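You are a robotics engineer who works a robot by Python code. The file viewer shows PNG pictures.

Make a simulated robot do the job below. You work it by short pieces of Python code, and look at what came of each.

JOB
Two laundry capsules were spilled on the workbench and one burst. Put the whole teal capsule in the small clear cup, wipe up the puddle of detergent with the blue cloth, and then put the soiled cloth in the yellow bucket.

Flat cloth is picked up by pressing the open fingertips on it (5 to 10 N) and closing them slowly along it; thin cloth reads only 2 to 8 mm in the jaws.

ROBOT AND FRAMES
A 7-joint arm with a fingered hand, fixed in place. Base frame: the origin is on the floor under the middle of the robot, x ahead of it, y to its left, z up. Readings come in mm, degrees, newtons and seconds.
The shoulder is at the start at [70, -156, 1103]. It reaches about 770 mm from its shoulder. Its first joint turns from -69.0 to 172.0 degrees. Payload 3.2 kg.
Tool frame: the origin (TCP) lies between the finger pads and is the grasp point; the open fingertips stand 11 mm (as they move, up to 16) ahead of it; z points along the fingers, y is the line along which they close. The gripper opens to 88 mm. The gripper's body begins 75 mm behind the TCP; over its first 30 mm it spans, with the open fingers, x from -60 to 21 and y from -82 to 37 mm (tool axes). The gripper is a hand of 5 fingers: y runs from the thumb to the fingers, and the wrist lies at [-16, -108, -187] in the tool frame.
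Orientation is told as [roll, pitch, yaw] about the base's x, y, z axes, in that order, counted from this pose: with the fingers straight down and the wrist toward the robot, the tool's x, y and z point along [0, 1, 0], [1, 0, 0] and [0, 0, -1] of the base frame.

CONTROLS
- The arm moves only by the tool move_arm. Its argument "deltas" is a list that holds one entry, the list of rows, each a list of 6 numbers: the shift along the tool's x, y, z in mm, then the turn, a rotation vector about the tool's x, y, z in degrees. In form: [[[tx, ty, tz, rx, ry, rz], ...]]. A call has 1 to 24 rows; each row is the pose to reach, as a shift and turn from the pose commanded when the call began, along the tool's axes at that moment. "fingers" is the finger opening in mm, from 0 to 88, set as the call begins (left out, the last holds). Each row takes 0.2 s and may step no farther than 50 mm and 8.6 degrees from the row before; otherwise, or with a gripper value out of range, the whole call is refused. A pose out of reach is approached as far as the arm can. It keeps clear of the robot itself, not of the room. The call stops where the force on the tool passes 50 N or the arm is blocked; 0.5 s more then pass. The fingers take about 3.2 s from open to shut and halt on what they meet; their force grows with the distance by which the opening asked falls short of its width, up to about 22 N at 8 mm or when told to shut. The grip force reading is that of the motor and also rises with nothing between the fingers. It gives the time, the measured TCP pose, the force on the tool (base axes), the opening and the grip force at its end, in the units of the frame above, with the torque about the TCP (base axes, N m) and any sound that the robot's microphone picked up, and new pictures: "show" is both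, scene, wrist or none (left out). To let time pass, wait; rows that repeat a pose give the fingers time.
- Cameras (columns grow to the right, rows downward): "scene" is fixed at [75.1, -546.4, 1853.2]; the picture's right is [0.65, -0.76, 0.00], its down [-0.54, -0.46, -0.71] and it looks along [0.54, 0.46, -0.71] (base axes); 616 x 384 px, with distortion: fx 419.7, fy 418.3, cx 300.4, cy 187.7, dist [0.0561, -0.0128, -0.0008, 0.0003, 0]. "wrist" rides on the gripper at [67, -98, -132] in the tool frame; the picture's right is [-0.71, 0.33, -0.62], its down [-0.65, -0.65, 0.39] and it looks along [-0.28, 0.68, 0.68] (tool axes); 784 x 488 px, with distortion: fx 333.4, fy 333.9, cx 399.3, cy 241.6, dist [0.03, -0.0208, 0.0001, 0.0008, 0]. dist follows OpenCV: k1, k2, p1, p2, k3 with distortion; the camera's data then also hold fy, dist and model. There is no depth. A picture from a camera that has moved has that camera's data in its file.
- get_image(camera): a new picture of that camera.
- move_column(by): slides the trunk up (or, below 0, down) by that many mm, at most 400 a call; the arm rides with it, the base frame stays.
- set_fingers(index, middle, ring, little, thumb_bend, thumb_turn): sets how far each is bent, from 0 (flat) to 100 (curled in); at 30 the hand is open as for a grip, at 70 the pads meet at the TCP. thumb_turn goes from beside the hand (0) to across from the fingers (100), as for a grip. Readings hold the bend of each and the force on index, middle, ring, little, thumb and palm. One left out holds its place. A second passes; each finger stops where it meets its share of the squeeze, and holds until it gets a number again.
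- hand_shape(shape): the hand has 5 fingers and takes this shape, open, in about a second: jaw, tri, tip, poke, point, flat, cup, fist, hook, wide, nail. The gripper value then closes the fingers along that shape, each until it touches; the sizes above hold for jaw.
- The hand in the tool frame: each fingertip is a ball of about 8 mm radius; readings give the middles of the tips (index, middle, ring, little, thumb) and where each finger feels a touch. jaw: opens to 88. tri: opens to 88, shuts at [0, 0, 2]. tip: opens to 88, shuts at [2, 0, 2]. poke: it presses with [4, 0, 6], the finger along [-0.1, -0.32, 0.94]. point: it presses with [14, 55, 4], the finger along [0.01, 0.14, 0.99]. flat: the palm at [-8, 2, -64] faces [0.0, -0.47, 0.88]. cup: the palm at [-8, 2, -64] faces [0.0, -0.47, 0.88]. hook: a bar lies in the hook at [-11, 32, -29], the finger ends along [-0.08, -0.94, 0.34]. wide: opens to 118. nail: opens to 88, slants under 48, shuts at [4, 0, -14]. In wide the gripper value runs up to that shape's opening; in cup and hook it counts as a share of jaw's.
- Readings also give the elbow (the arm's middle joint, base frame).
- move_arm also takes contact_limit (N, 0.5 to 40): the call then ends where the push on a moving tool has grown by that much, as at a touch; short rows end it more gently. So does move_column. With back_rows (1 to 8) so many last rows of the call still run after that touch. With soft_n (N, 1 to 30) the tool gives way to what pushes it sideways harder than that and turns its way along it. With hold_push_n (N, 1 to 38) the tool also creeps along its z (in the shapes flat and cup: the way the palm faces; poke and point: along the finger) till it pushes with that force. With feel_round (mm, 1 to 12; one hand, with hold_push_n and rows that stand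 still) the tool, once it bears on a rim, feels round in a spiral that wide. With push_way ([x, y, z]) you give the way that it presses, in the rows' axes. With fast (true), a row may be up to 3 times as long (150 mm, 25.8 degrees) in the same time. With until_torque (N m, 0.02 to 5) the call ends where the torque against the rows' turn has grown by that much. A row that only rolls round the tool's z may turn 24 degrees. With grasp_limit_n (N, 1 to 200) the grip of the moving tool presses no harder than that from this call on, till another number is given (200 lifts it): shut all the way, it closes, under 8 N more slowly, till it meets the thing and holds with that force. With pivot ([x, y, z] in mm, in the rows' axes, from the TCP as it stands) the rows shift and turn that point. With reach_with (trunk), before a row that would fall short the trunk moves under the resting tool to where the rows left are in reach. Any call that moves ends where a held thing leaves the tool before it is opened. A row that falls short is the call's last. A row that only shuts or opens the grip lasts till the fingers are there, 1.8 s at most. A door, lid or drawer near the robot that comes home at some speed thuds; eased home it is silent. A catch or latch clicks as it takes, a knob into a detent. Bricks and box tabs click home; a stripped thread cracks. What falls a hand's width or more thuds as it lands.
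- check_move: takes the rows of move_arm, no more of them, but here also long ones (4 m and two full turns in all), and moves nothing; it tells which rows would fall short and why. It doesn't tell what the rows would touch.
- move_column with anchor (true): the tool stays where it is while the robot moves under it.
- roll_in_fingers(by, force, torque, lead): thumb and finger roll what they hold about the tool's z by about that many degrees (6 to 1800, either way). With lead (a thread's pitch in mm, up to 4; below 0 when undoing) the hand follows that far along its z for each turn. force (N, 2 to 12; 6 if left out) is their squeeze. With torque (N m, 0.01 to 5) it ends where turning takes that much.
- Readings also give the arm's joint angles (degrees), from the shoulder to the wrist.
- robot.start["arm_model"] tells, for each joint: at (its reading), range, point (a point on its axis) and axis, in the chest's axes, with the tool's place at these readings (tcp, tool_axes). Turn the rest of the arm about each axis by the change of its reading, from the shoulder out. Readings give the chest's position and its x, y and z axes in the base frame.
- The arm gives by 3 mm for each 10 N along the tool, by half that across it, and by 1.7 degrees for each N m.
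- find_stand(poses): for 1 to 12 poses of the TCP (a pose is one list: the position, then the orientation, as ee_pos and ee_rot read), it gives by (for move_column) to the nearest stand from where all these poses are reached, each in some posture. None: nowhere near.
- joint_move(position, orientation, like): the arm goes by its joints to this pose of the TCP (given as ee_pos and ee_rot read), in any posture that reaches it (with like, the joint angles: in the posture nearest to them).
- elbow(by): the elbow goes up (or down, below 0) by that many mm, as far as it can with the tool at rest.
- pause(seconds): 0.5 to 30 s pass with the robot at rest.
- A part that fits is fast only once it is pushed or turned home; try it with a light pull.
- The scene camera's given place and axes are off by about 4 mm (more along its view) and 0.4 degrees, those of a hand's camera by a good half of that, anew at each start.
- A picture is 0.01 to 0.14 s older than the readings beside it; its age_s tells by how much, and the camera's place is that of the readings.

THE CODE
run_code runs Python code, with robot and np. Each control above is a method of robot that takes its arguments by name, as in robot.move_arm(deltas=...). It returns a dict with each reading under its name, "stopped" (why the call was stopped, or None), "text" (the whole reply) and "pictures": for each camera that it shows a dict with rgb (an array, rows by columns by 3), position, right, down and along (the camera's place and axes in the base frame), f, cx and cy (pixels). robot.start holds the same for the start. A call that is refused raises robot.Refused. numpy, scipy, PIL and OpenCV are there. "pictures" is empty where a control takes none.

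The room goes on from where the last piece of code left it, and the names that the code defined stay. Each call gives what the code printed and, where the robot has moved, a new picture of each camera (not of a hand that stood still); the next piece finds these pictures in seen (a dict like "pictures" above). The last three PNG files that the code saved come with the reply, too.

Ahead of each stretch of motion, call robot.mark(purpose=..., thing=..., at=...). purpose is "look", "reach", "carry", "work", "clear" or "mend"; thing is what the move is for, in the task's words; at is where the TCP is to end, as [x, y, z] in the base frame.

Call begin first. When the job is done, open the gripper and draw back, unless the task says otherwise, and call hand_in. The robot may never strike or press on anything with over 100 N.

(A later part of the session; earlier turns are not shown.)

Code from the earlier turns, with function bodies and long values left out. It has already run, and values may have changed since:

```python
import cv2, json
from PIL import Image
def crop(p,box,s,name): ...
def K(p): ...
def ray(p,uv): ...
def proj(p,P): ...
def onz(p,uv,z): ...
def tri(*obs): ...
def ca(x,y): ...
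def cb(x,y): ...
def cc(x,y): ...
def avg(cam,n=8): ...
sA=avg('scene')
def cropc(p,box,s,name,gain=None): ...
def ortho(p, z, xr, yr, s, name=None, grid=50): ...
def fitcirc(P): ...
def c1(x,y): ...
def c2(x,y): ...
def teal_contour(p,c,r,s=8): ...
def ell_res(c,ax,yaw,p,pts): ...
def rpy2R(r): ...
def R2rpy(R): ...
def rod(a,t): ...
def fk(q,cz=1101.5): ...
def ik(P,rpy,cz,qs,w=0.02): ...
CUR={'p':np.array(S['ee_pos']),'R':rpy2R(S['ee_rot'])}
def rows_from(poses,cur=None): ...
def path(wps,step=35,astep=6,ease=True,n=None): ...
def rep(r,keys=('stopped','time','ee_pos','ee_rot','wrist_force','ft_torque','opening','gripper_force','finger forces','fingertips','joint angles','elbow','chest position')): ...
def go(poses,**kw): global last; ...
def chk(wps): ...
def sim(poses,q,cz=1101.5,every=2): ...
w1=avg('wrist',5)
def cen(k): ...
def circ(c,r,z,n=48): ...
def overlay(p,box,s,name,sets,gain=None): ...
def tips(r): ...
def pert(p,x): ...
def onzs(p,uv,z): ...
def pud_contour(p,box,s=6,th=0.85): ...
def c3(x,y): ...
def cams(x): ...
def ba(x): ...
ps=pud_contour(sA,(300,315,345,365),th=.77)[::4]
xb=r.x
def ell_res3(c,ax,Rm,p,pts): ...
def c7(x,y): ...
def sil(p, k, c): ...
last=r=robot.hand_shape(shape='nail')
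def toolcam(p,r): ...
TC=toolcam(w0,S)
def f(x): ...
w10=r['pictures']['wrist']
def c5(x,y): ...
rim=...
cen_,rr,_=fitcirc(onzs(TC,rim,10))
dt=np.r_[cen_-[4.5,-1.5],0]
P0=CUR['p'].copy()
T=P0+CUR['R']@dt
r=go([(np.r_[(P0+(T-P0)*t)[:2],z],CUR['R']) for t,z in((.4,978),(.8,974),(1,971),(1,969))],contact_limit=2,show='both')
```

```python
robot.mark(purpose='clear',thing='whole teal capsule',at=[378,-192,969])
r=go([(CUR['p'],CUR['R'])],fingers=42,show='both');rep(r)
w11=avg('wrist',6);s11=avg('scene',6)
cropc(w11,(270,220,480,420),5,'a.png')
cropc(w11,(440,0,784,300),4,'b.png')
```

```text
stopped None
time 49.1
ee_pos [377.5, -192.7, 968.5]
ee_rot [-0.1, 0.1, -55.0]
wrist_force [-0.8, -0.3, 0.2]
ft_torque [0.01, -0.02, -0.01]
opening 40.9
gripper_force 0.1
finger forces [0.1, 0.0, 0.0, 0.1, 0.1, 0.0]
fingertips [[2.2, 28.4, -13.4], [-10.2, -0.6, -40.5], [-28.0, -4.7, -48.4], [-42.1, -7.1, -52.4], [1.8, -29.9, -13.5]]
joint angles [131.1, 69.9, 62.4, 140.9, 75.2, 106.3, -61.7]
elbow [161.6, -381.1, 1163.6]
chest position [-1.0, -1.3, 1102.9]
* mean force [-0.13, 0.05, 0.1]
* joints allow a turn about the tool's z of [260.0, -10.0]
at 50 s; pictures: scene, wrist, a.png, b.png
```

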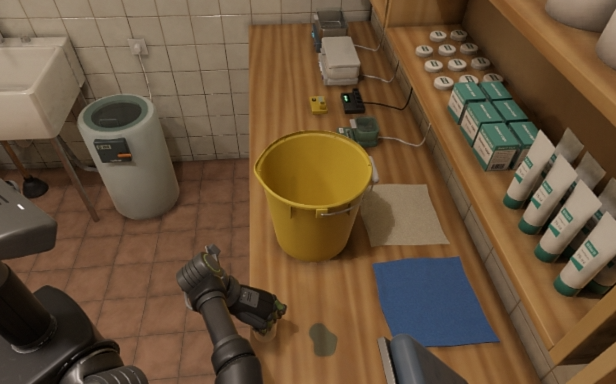

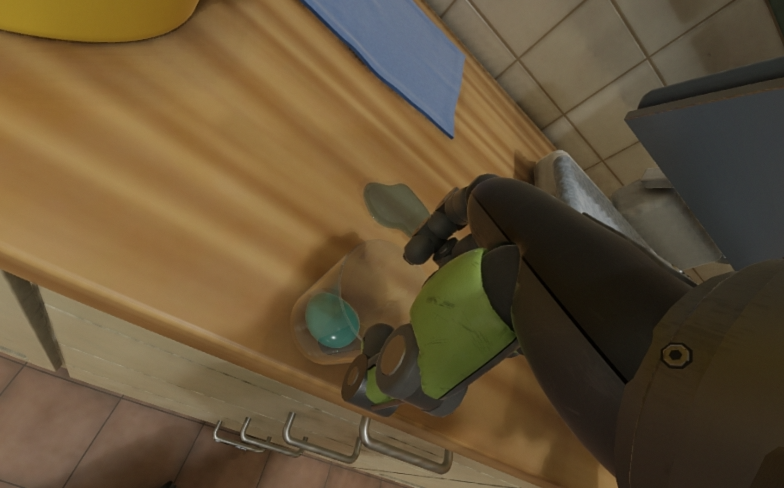

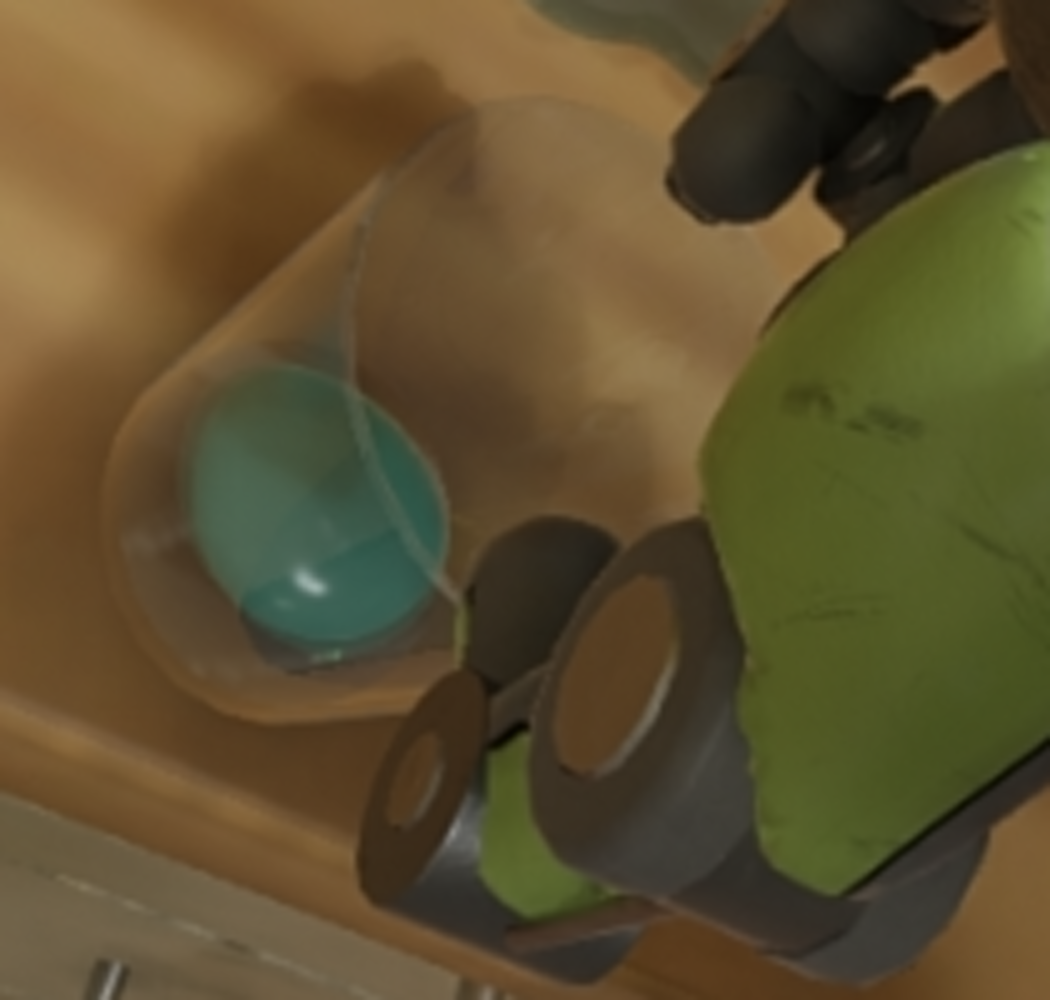

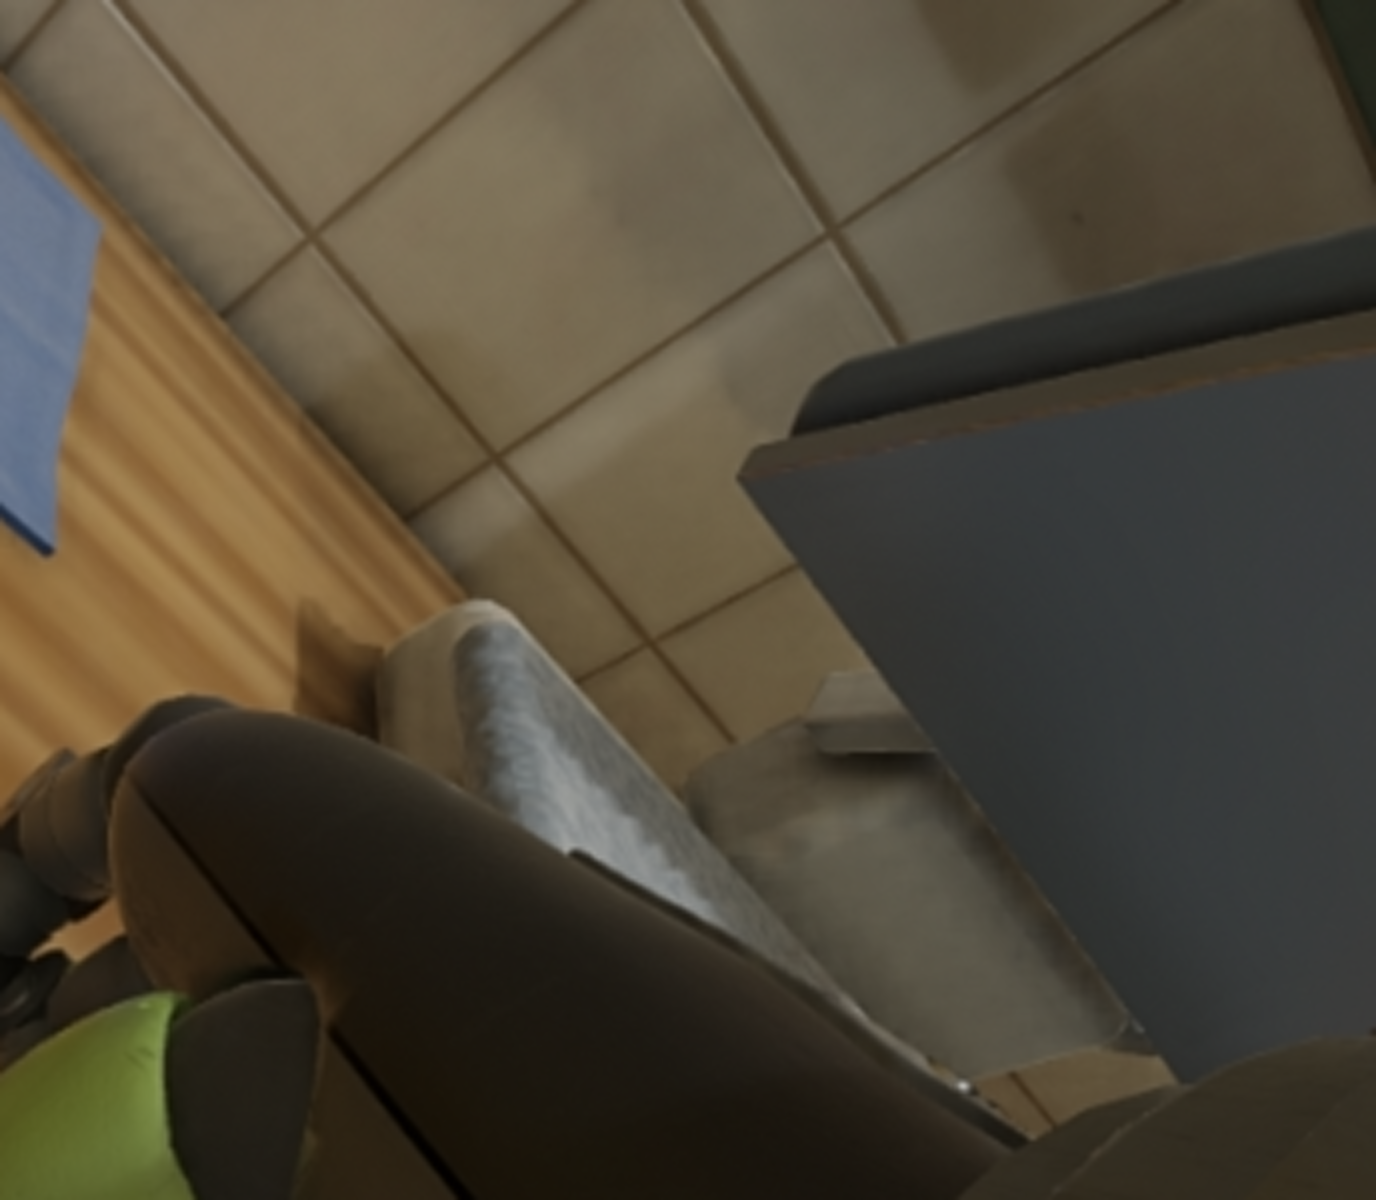

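```python
ZB=900
sC=pert(sA,xb[:6])
def c4(x,y): return (440+(x+.5)/4-.5,(y+.5)/4-.5)
o,d1=ray(w11,c4(740,480));_,d2=ray(w11,c4(1376,352));n=np.cross(d1,d2)
os_,ds=ray(sC,(360+140/8-.44,320+155/8-.44));X=os_+ds*((o-os_)@n)/(ds@n);print('lid front corner',X)
e=onz(sC,(360+228/8-.44,320+510/8-.44),X[2])-X;e/=np.linalg.norm(e);print('edge dir',np.degrees(np.arctan2(e[1],e[0])))
Xb=o+d1*((X-o)@e)/(d1@e);print('lid back corner',Xb)
for q in [(480,600),(380,660)]:
    _,d3=ray(w11,c4(*q));print('lower platen back',o+d3*((X-o)@e)/(d3@e))
ortho(w11,ZB,(200,900),(-750,50),1.3,'a.png');ortho(pert(s11,xb[:6]),ZB,(200,900),(-750,50),1.3,'b.png')
PUD=onzs(sC,ps,ZB)[:,:2];print('puddle',PUD.mean(0),PUD.min(0),PUD.max(0),cv2.minAreaRect(PUD.astype(np.float32)))
print('cloth',[onz(sC,cc(*q),903) for q in[(746,528),(919,514),(997,683)]],onz(w11,c4(50,550),903))
print('bucket base',fitcirc([onz(sC,cc(*q),ZB) for q in [(556,485),(575,508),(600,520),(630,523),(660,517),(685,498)]]))
for z in (1150,1160,1170): print(z,fitcirc([onz(sC,cc(*q),z) for q in [(630,261),(570,270),(530,300),(525,372),(570,405),(630,418),(690,408),(735,372),(745,335),(730,298),(690,272)]]))
print('pin',tri((sC,cc(645,429)),(w1,cc(1205,237))))
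```

```text
lid front corner [ 379.4 -452.1 1223.5]
edge dir -133.8139904564013
lid back corner [ 463.4 -532.7 1055.4]
lower platen back [ 474.6 -543.4  982. ]
lower platen back [ 474.8 -543.6  946.6]
puddle [ 450.7 -304. ] [ 414.4 -342.8] [ 480.  -264.8] ((453.5576171875, -305.11358642578125), (81.82968139648438, 59.41260528564453), 57.05794143676758)
cloth [array([ 706.4, -278.8,  903. ]), array([ 880.1, -445.5,  903. ]), array([ 714.2, -617.8,  903. ])] [ 542.7 -451.6  903. ]
bucket base (array([687.5, -80.5]), np.float64(105.0), 0.4)
1150 (array([697.7, -74.7]), np.float64(145.8), 1.8)
1160 (array([688.9, -81.4]), np.float64(143.8), 1.7)
1170 (array([680. , -88.1]), np.float64(141.7), 1.7)
pin (array([ 581.8, -190.1, 1145.3]), [2.8, 2.8])
at 50 s; pictures: a.png, b.png
```

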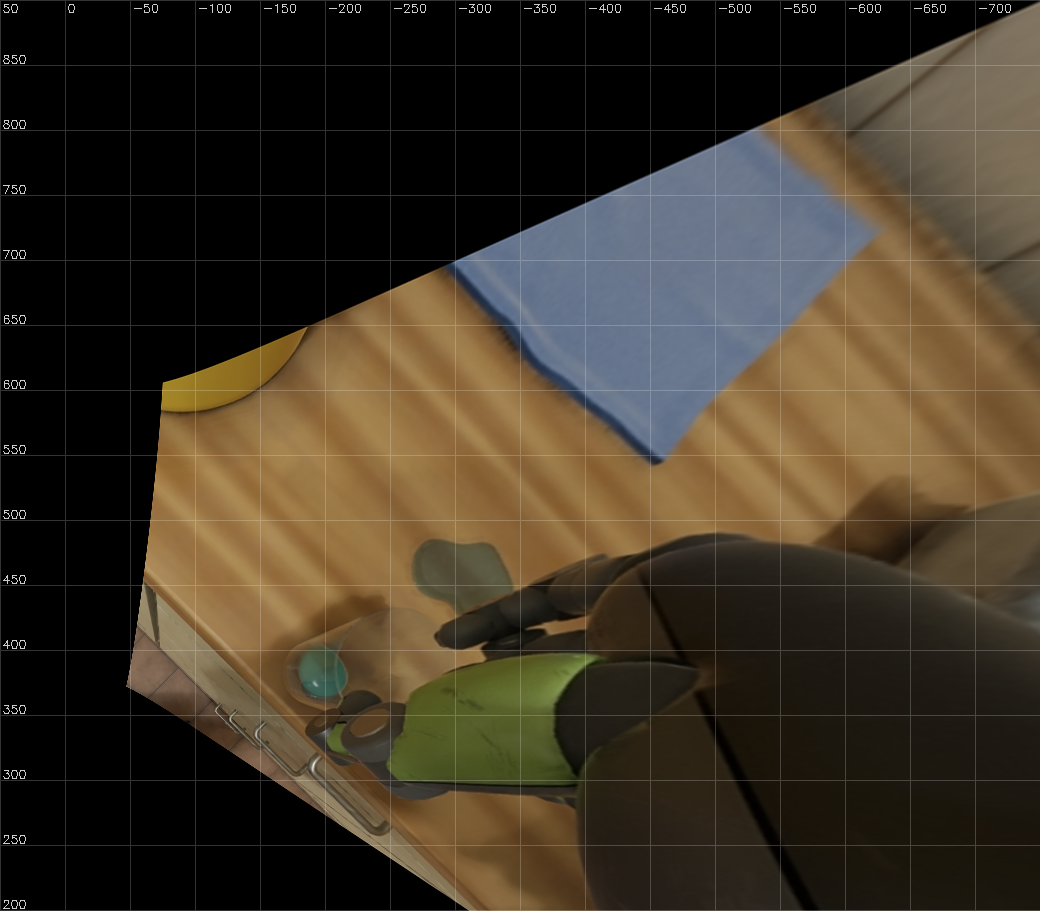

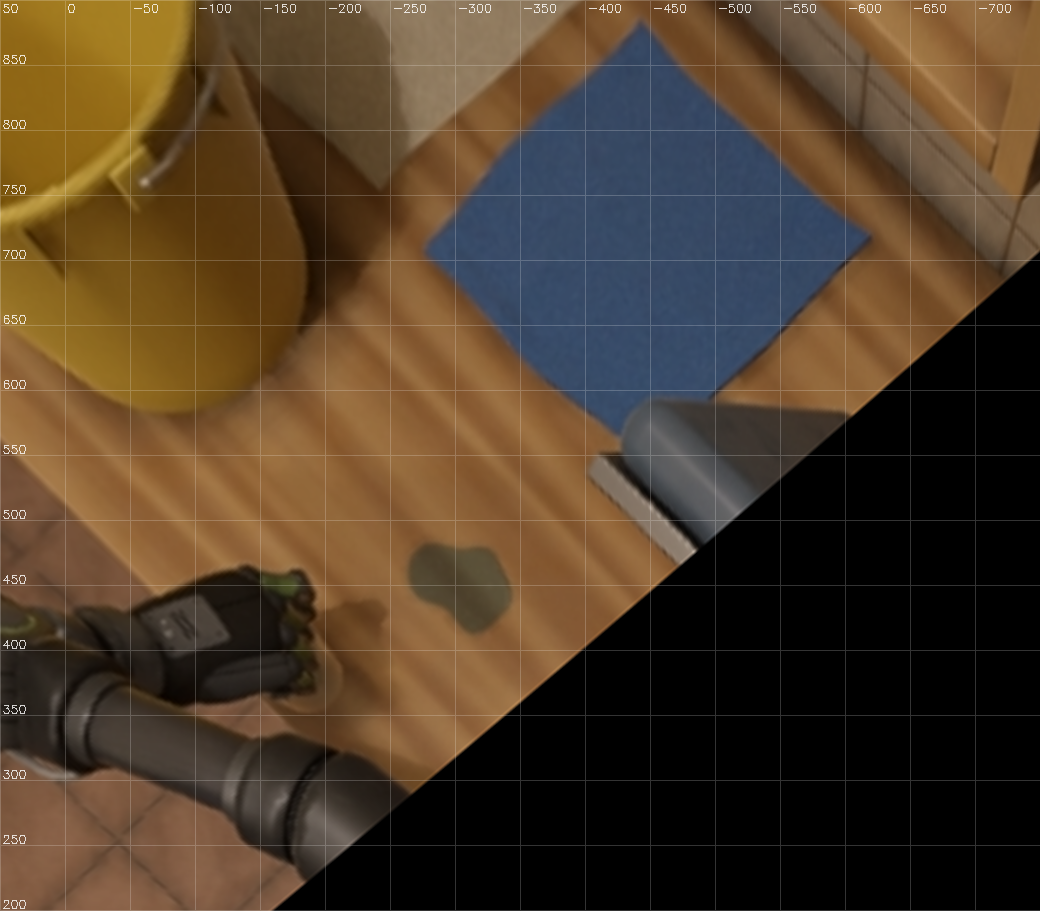

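```python
chk([[400,-210,1000,0,0,-50],[560,-340,990,0,0,-33],[661,-420,950,0,0,-23],[661,-420,910,0,0,-23],[666,-423,910,0,0,-23],[671,-426,910,0,0,-23],[676,-429,910,0,0,-23]])
qn=np.array(last['joint angles'])
q=sim(path([[395,-207,995,0,0,-51],[560,-340,985,0,0,-33],[663,-421,950,0,0,-23]],step=32),qn,1102.9)
```

```text
would fall short: row 7 (row 7: joint 7 at its end (1 is at the shoulder); short by 4.0 mm and 0.0 degrees; no clear posture reaches the last pose from here; it does with the tool turned by [-6.0, -14.0, 0.0] degrees about the base axes; with reach_with the robot looks for a place from which the rows are in reach)
fingertips at the last pose, as now bent (base frame): [[702.0, -438.0, 923.0], [670.0, -438.0, 951.0], [659.0, -453.0, 958.0], [652.0, -465.0, 963.0], [648.0, -416.0, 923.0]]
[ 386.  -199.3  985.8] [  0.   0. -53.] [132.8  71.8  63.4 139.1  75.2 106.1 -67.7] 0.0 elbow [ 152.8 -383.7 1162.9] wrist [ 308.1 -122.9 1172.5]
[ 412.1 -221.3  994.8] [  0.    0.  -48.7] [133.3  75.1  62.8 134.2  71.5 102.3 -79.5] 0.0 elbow [ 142.5 -389.3 1154.3] wrist [ 328.8 -151.  1181.6]
[ 452.5 -254.2  993.3] [  0.    0.  -44.1] [132.1  76.8  61.2 125.5  67.3  94.5 -92.2] 0.0 elbow [ 138.6 -391.9 1147.1] wrist [ 363.8 -190.8 1180.1]
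[ 502.1 -293.9  990.2] [  0.   0. -39.] [ 129.6   75.1   60.1  112.3   66.5   84.  -105.4] 0.0 elbow [ 146.  -389.4 1148.2] wrist [ 408.2 -238.7 1177. ]
[ 552.3 -333.9  985.8] [  0.    0.  -33.8] [ 125.6   70.1   59.7   96.1   69.9   72.9 -118.7] 0.0 elbow [ 165.4 -380.9 1154.4] wrist [ 453.8 -287.3 1172.6]
[ 596.4 -368.9  977.1] [  0.    0.  -29.5] [ 119.5   63.1   60.6   78.6   76.6   63.3 -132.1] 0.0 elbow [ 193.2 -366.2 1157.3] wrist [ 494.7 -329.9 1163.9]
[ 634.3 -398.6  962.8] [  0.    0.  -25.8] [ 110.9   54.7   63.5   58.6   85.9   56.1 -147.2] 0.0 elbow [ 227.4 -343.9 1150.1] wrist [ 530.3 -366.3 1149.6]
[ 663. -421.  950.] [  0.   0. -23.] [ 101.    43.5   69.6   33.6   96.4   53.5 -165.5] 0.0 elbow [ 266.3 -307.5 1131.4] wrist [ 557.5 -393.8 1136.8]
at 50 s; pictures: scene, wrist
```

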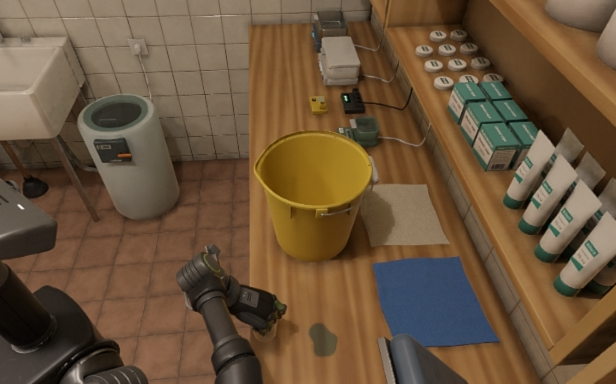

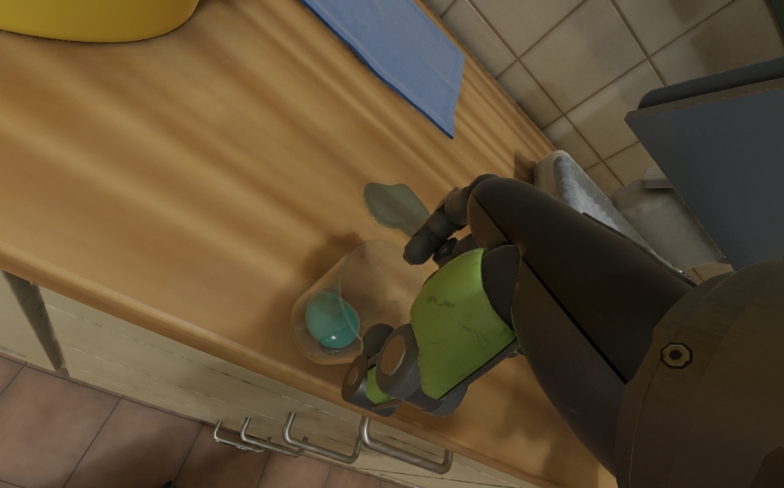

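```python
robot.mark(purpose='reach',thing='blue cloth',at=[662,-422,914])
r=go(path([[393,-205,993,0,0,-52],[560,-340,985,0,0,-39],[662,-422,942,0,0,-32]],step=32),grasp_limit_n=200);rep(r,('stopped','ee_pos'))
if not r['stopped']:
    last=r=robot.hand_shape(shape='jaw');rep(r)
w12=avg('wrist',3);s12=avg('scene',6)
cropc(s12,(220,200,520,384),4,'a.png')
print(tips(r))
```

```text
stopped None
ee_pos [661.4, -421.2, 943.8]
* joints allow a turn about the tool's z of [20.0, -10.0]
stopped None
time 54.8
ee_pos [663.1, -421.8, 941.7]
ee_rot [-0.2, 0.1, -32.4]
wrist_force [-0.5, -0.3, 0.5]
ft_torque [-0.02, -0.01, -0.03]
opening 82.8
gripper_force 0.1
finger forces [0.0, 0.1, 0.1, 0.0, 0.1, 0.0]
fingertips [[7.5, 46.1, 0.4], [-9.8, 47.8, 2.3], [-28.0, 42.3, 2.2], [-46.4, 39.8, -16.0], [0.0, -51.0, 2.9]]
joint angles [102.9, 43.7, 65.2, 38.6, 89.9, 54.7, -149.1]
elbow [264.7, -308.5, 1135.4]
chest position [0.9, -2.7, 1103.0]
[[ 706.  -440.2  941.2]
 [ 698.2 -455.7  939.4]
 [ 683.8 -468.1  939.5]
 [ 671.9 -482.3  957.8]
 [ 620.  -394.5  938.9]]
at 55 s; pictures: scene, wrist, a.png
```

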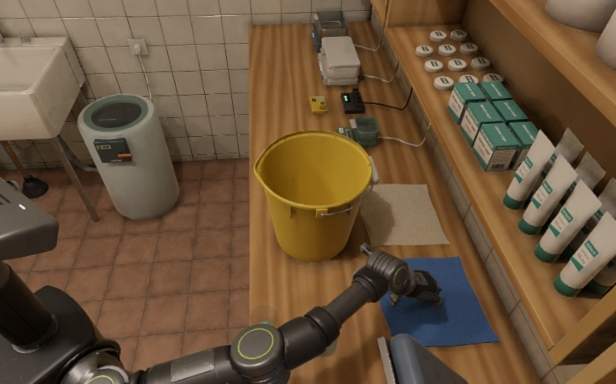

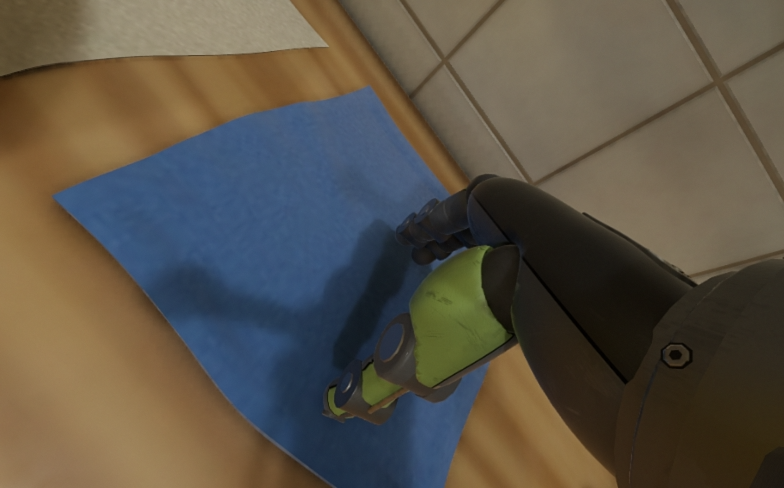

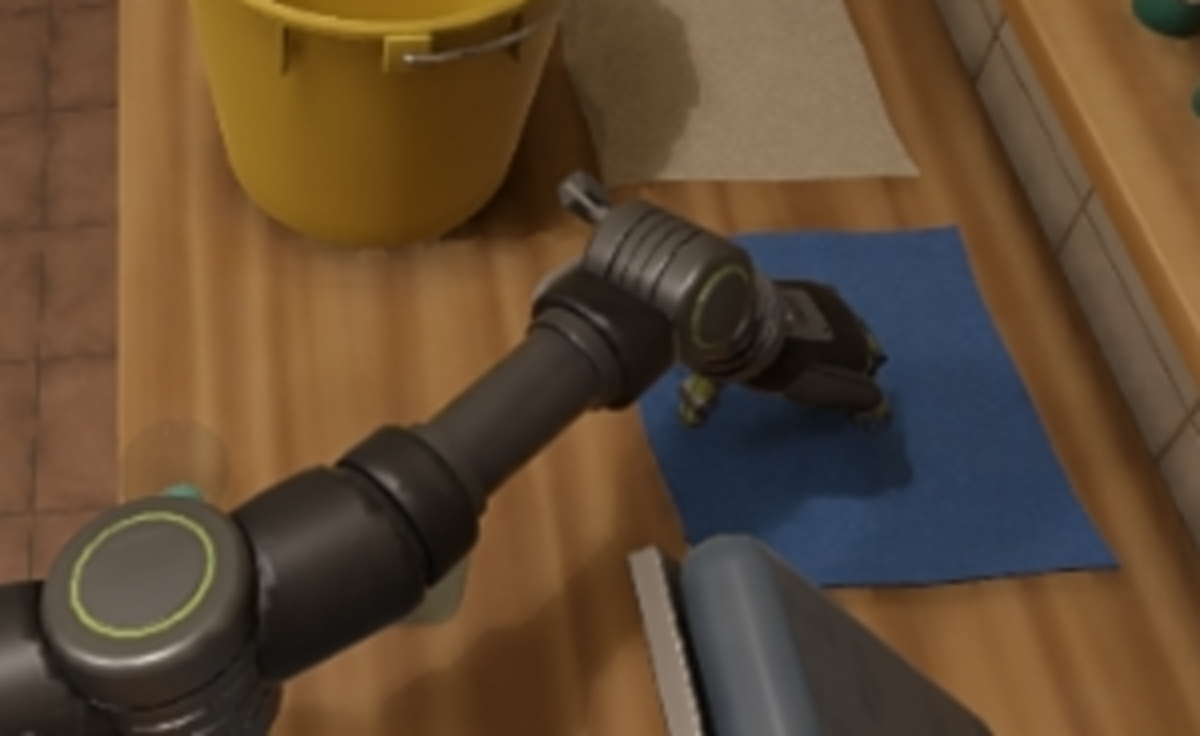

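```python
robot.mark(purpose='reach',thing='blue cloth',at=[665,-424,914])
P0=CUR['p'].copy();T=np.array([665,-424,0])
zs=[937,932,927,923,920,917.5,915.5,914,912.5,911,909.5]
r=go([(np.r_[(P0+(T-P0)*min(1,(i+1)/3))[:2],z],CUR['R']) for i,z in enumerate(zs)],contact_limit=5);rep(r,('stopped','ee_pos','wrist_force','finger forces'))
r=go([(CUR['p'],CUR['R'])]*3,hold_push_n=8,show='wrist');rep(r,('stopped','ee_pos','ee_rot','wrist_force','finger forces','opening'))
Image.fromarray(r['pictures']['wrist']['rgb']).save('a.png')
ff=r['finger forces']
if ff[4]>1 and sum(ff[:3])>1:
    r=go([(CUR['p'],CUR['R'])]*17,fingers=0,hold_push_n=8,show='both');rep(r)
    cropc(r['pictures']['wrist'],(240,150,600,460),3,'b.png');cropc(r['pictures']['scene'],(220,200,520,384),4,'c.png')
```

```text
stopped stopped in row 11: the force on the tool changed by as much as was asked; the commanded pose now lies on the row's line, as far along as the tool got
ee_pos [663.6, -423.5, 913.5]
wrist_force [1.0, 0.9, 1.1]
finger forces [0.0, 0.0, 0.0, 0.0, 0.0, 0.0]
* joints allow a turn about the tool's z of [20.0, -10.0]
* stopped in row 11 the force on the tool changed by as much as was asked; the commanded pose now lies on the row's line, as far along as the tool got
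stopped None
ee_pos [663.4, -423.4, 913.0]
ee_rot [-0.1, -0.2, -32.6]
wrist_force [1.4, -0.2, 7.4]
finger forces [0.0, 0.0, 0.0, 0.0, 0.0, 0.0]
opening 87.0
* mean force [0.36, -0.26, 5.15]
* joints allow a turn about the tool's z of [20.0, -10.0]
at 59 s; pictures: scene, wrist, a.png
```

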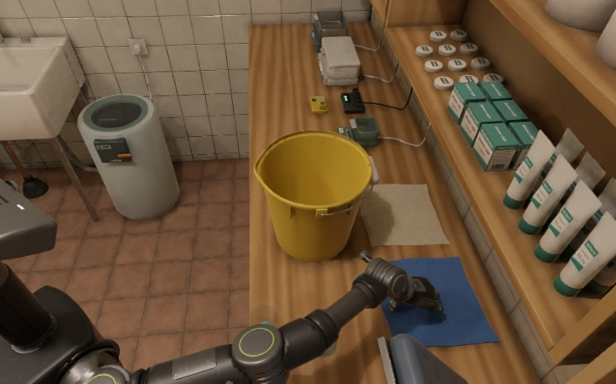

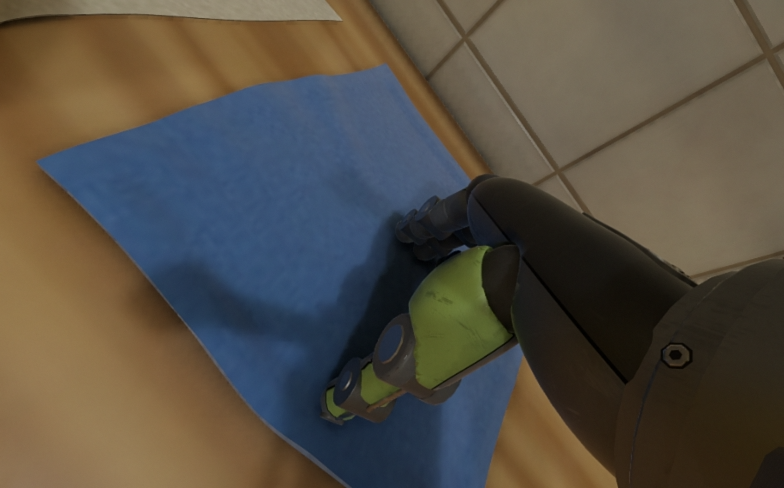

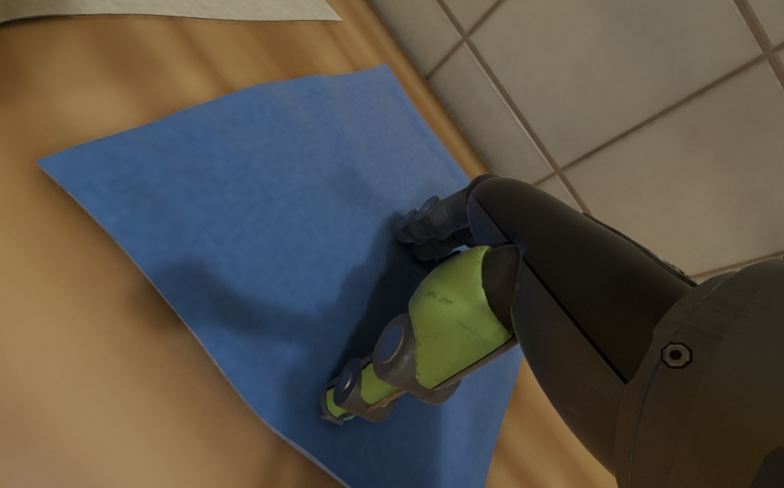

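```python
print(last['ft_torque'])
r=go([(CUR['p'],CUR['R'])]*17,fingers=0,hold_push_n=8,show='both');rep(r)
cropc(r['pictures']['wrist'],(240,150,600,460),3,'b.png');cropc(r['pictures']['scene'],(220,200,520,384),4,'c.png')
```

```text
[0.01, 0.08, -0.04]
stopped None
time 67.2
ee_pos [663.4, -422.2, 914.7]
ee_rot [-0.2, -0.3, -32.6]
wrist_force [-2.8, -0.3, 7.9]
ft_torque [-0.07, 0.02, -0.02]
opening 12.4
gripper_force 21.0
finger forces [0.1, 0.0, 0.0, 0.0, 0.1, 0.0]
fingertips [[7.7, 9.2, 0.7], [-8.9, -1.1, 2.5], [-26.2, 41.1, 0.5], [-45.8, 46.2, -19.5], [2.1, -17.1, 0.8]]
joint angles [98.8, 42.5, 65.2, 36.1, 90.6, 51.2, -149.1]
elbow [270.1, -304.7, 1123.7]
chest position [0.2, -2.7, 1101.9]
* mean force [-1.55, -0.28, 7.98]
* joints allow a turn about the tool's z of [20.0, -10.0]
at 67 s; pictures: scene, wrist, b.png, c.png
```

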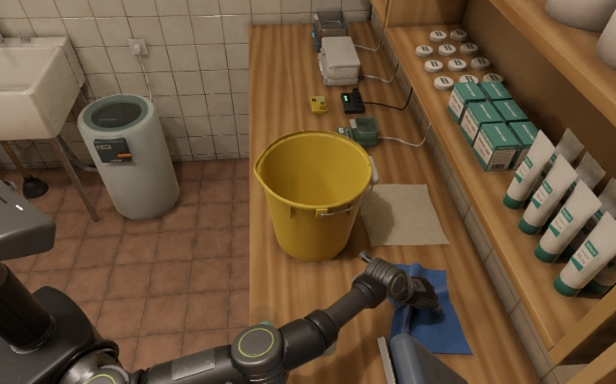

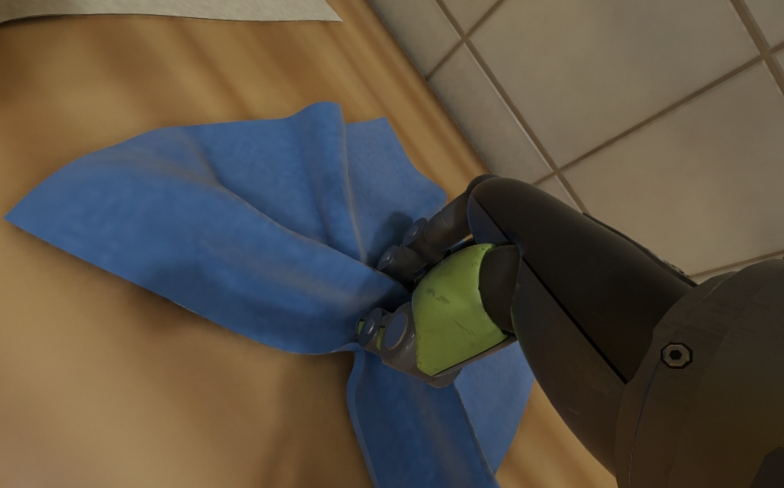

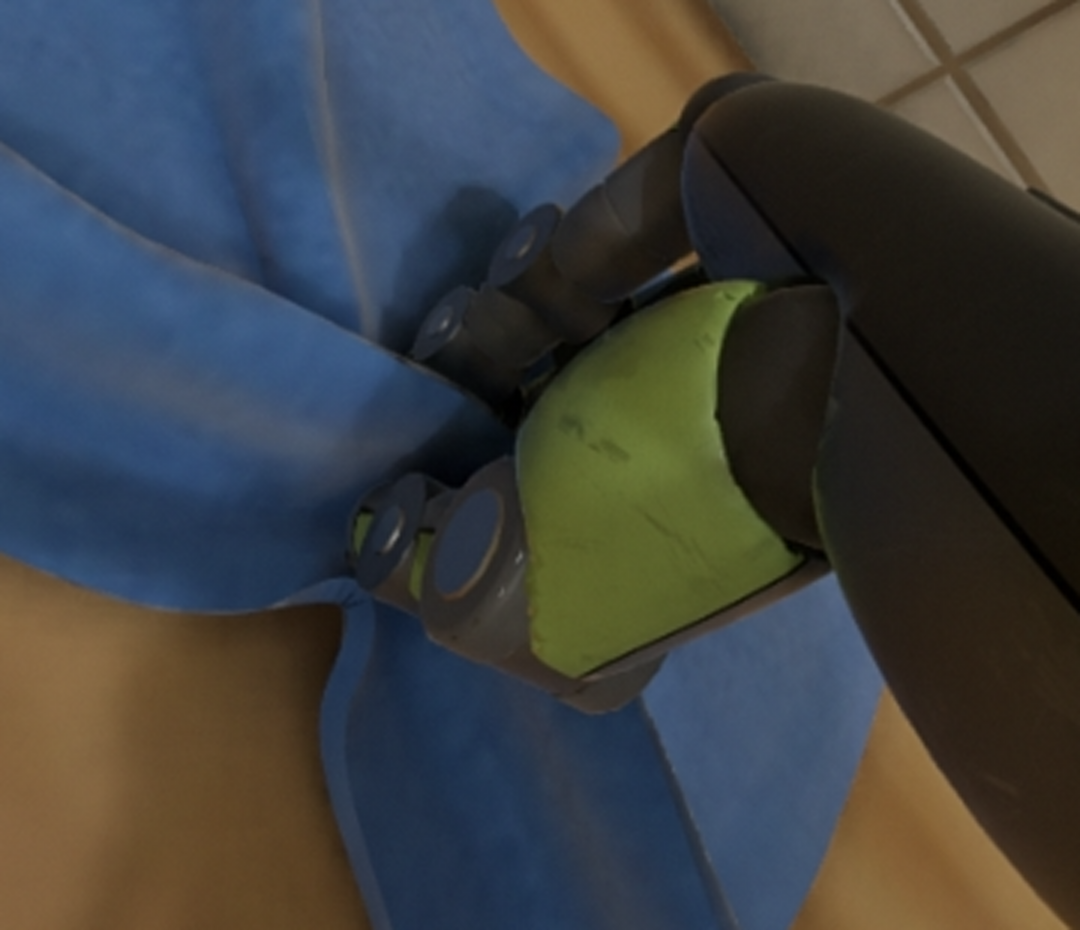

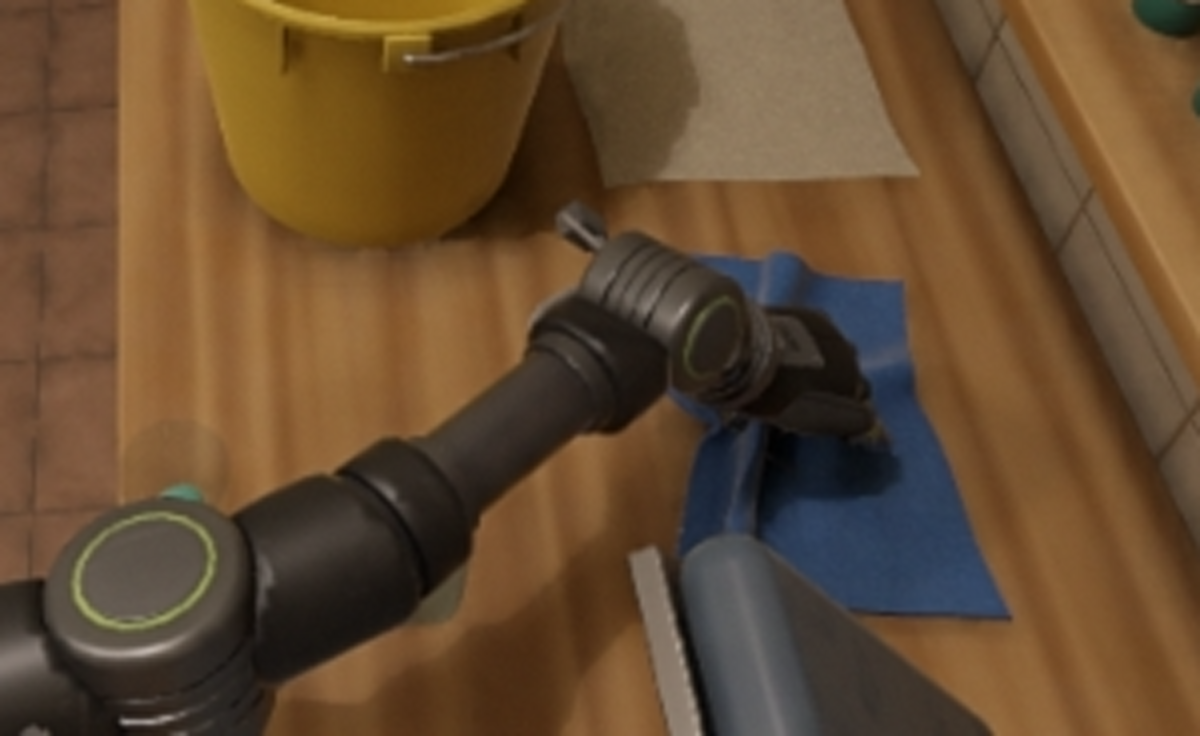

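```python
print(onzs(TC,[(5,217),(150,290),(280,352),(355,350),(348,400),(378,487),(387,118)],12))
def sd(s,d): return np.array([(s+d),(s-d)])/np.sqrt(2)
def tosd(P): P=np.atleast_2d(P);return np.c_[P[:,0]+P[:,1],P[:,0]-P[:,1]]/np.sqrt(2)
print(tosd(PUD)[::8])
T=sd(118,600)
robot.mark(purpose='carry',thing='blue cloth',at=[float(T[0]),float(T[1]),916])
r=go(path([[648,-413,936,0,0,-34],[*sd(135,665),938,0,0,-39],[*T,924,0,0,-42]],step=18),show='both');rep(r)
s13=avg('scene',3);w13=avg('wrist',2)
cropc(s13,(220,200,520,384),4,'c.png');ortho(w13,903,(300,750),(-550,-100),2,'b.png')
```

```text
[[130.3 -63.2  12. ]
 [ 85.6 -57.   12. ]
 [ 33.6 -49.4  12. ]
 [  3.1 -29.   12. ]
 [ -4.5 -49.7  12. ]
 [-34.3 -71.6  12. ]
 [ 63.9 136.8  12. ]]
[[144.2 524.3]
 [137.4 512.6]
 [128.8 504.9]
 [117.2 503.7]
 [107.4 509.1]
 [ 96.5 514.2]
 [ 83.9 513.2]
 [ 72.2 513.9]
 [ 68.2 525.3]
 [ 66.8 537.1]
 [ 65.9 549.3]
 [ 73.3 557.7]
 [ 85.1 561.7]
 [ 97.6 565.9]
 [110.7 565. ]
 [119.1 557.9]
 [128.2 549. ]
 [135.4 543.5]
 [142.2 533. ]]
stopped None
time 70.5
ee_pos [507.9, -343.1, 922.8]
ee_rot [0.0, 0.3, -41.4]
wrist_force [0.6, -0.8, 0.2]
ft_torque [-0.02, -0.04, 0.0]
opening 9.8
gripper_force 22.1
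finger forces [0.1, 0.0, 0.0, 0.0, 0.0, 0.0]
fingertips [[7.7, 9.2, 0.7], [-8.1, 1.2, 3.9], [-26.2, 41.1, 0.5], [-45.8, 46.2, -19.5], [1.6, -13.8, 0.4]]
joint angles [124.3, 79.6, 54.2, 108.8, 59.4, 74.3, -105.1]
elbow [136.8, -393.4, 1129.1]
chest position [0.7, -2.4, 1101.3]
* joints allow a turn about the tool's z of [110.0, -40.0]
at 71 s; pictures: scene, wrist, c.png, b.png
```

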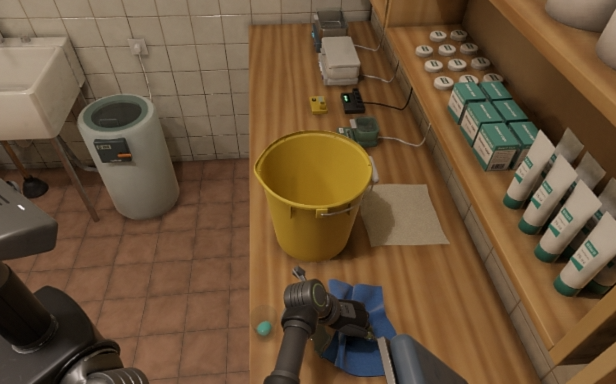

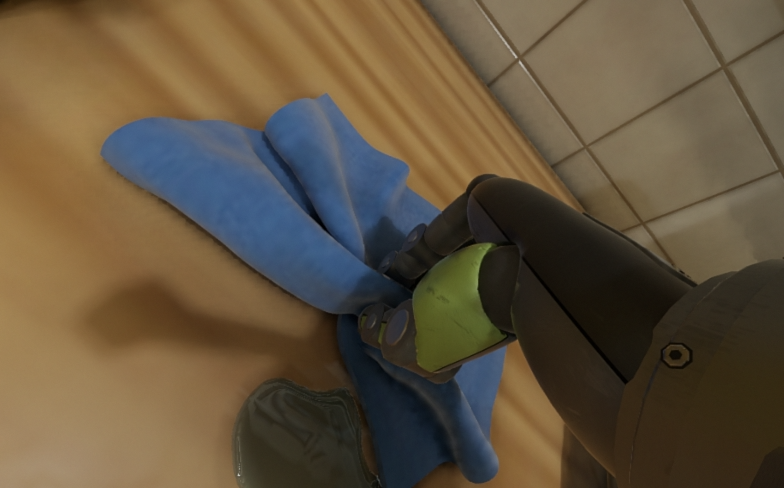

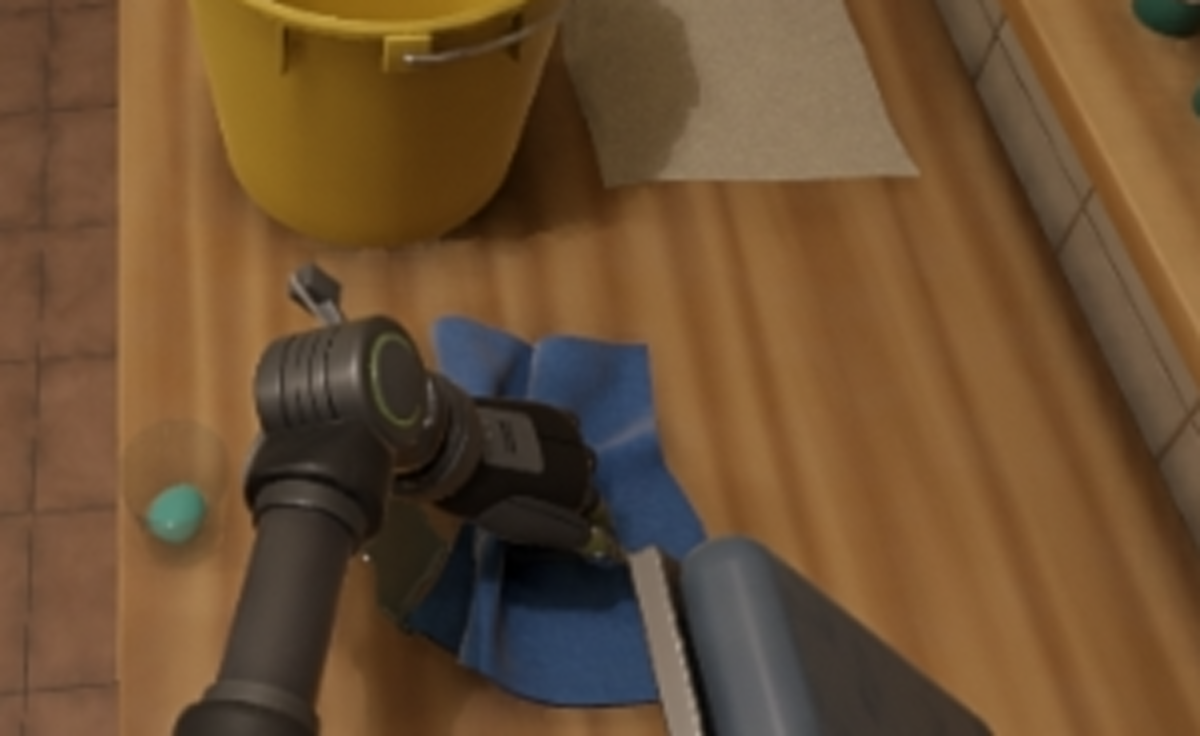

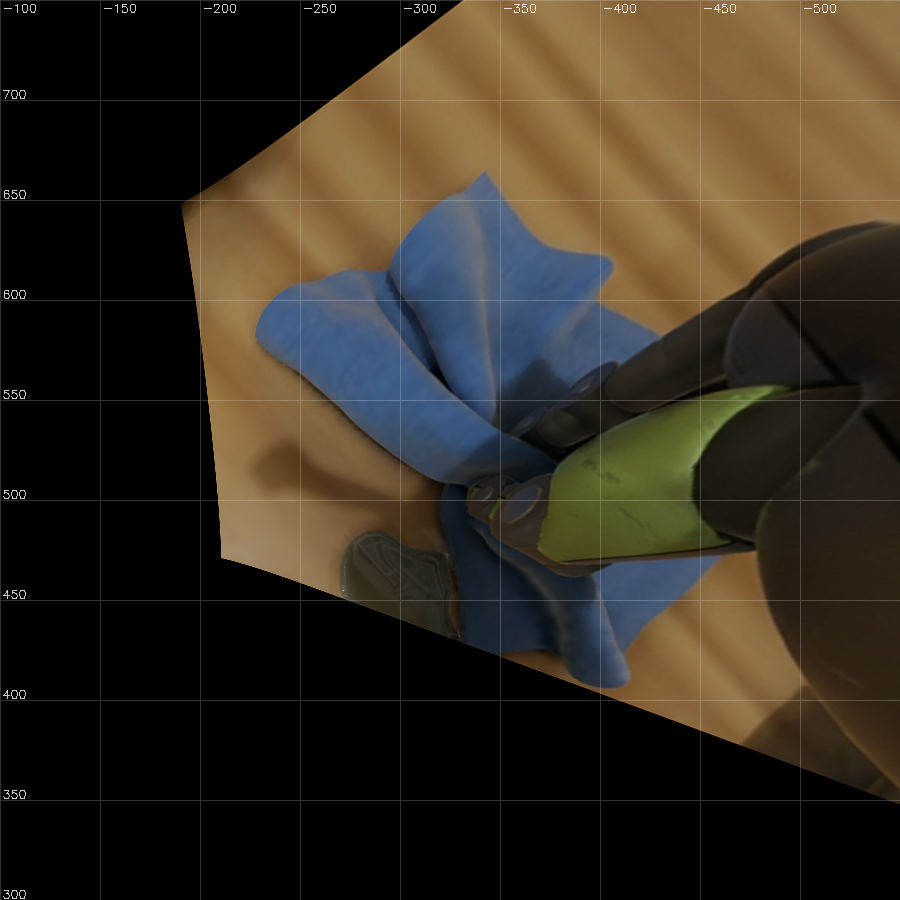

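```python
T=sd(85,512)
robot.mark(purpose='work',thing='puddle of detergent',at=[float(T[0]),float(T[1]),915])
O=[0,0,-42]
r=go(path([[*sd(124,588),916,*O]],n=3,ease=False),contact_limit=6);rep(r,('stopped','ee_pos','wrist_force'))
z=CUR['p'][2]
r=go(path([[*sd(134,560),z,*O],[*sd(137,530),z,*O],[*sd(128,510),z,*O],[*sd(105,506),z,*O],[*sd(85,512),z,*O]],n=20,ease=False),hold_push_n=5,show='both');rep(r)
s13=r['pictures']['scene'];w13=r['pictures']['wrist']
cropc(s13,(220,200,520,384),4,'c.png')
```

```text
stopped stopped in row 3: the force on the tool changed by as much as was asked; the commanded pose now lies on the row's line, as far along as the tool got
ee_pos [504.5, -332.4, 917.8]
wrist_force [-0.4, -0.7, 4.0]
* joints allow a turn about the tool's z of [120.0, -40.0]
* stopped in row 3 the force on the tool changed by as much as was asked; the commanded pose now lies on the row's line, as far along as the tool got
stopped None
time 77.2
ee_pos [422.8, -301.1, 915.8]
ee_rot [-0.2, 0.5, -42.2]
wrist_force [1.7, 2.0, 3.5]
ft_torque [-0.01, 0.01, 0.01]
opening 7.1
gripper_force 21.9
finger forces [0.1, 0.1, 0.0, 0.1, 0.0, 0.1]
fingertips [[7.1, 6.8, 0.2], [-8.6, 3.3, 5.8], [-26.2, 41.1, 0.5], [-45.8, 46.2, -19.5], [2.3, -14.3, 1.1]]
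joint angles [127.7, 95.8, 53.9, 132.9, 52.4, 87.3, -99.9]
elbow [76.4, -405.7, 1090.7]
chest position [-0.5, -1.5, 1101.0]
* joints allow a turn about the tool's z of [290.0, -50.0]
at 77 s; pictures: scene, wrist, c.png
```

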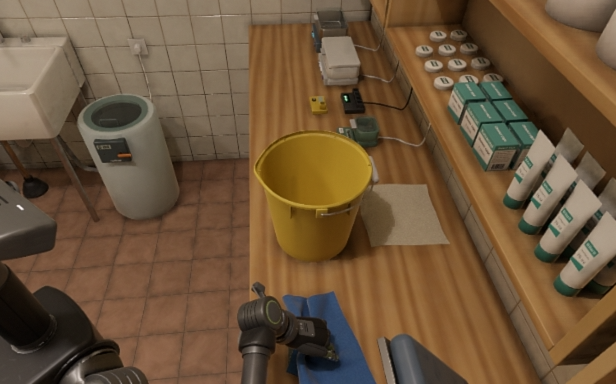

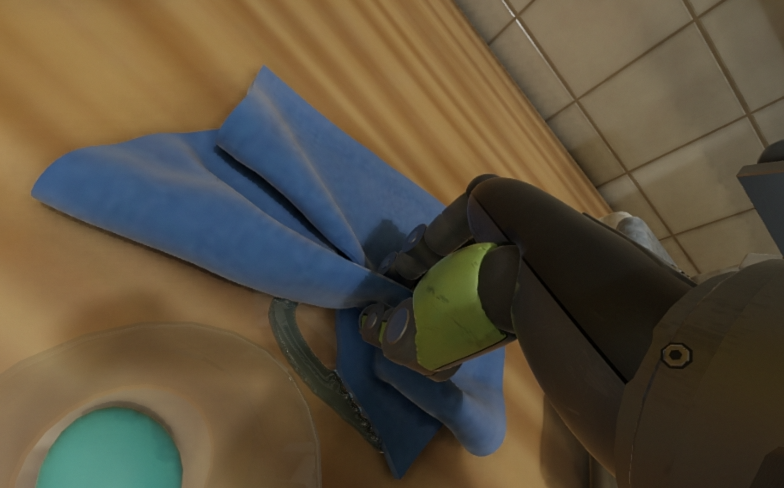

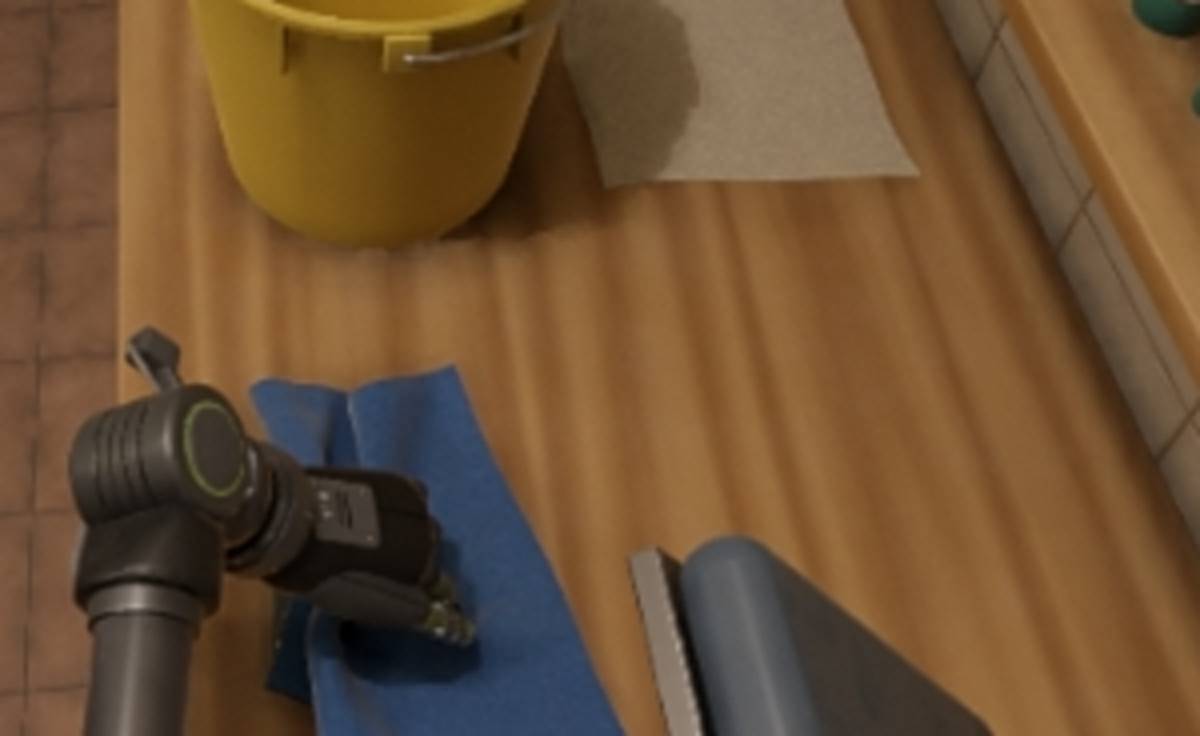

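```python
def sdcam(p):
    M=np.array([[1,-1,0],[1,1,0],[0,0,np.sqrt(2)]])/np.sqrt(2)   # x'=d, y'=s
    q=dict(p)
    for k in('position','right','down','along'): q[k]=M@p[k]
    return q
w14=avg('wrist',4);s14=avg('scene',4)
ortho(sdcam(w14),901,(360,680),(-60,260),3,'a.png',grid=20);ortho(sdcam(pert(s14,xb[:6])),901,(360,680),(-60,260),3,'b.png',grid=20)
cropc(w14,(220,250,520,488),4,'c.png')
```

```text
at 78 s; pictures: a.png, b.png, c.png
```

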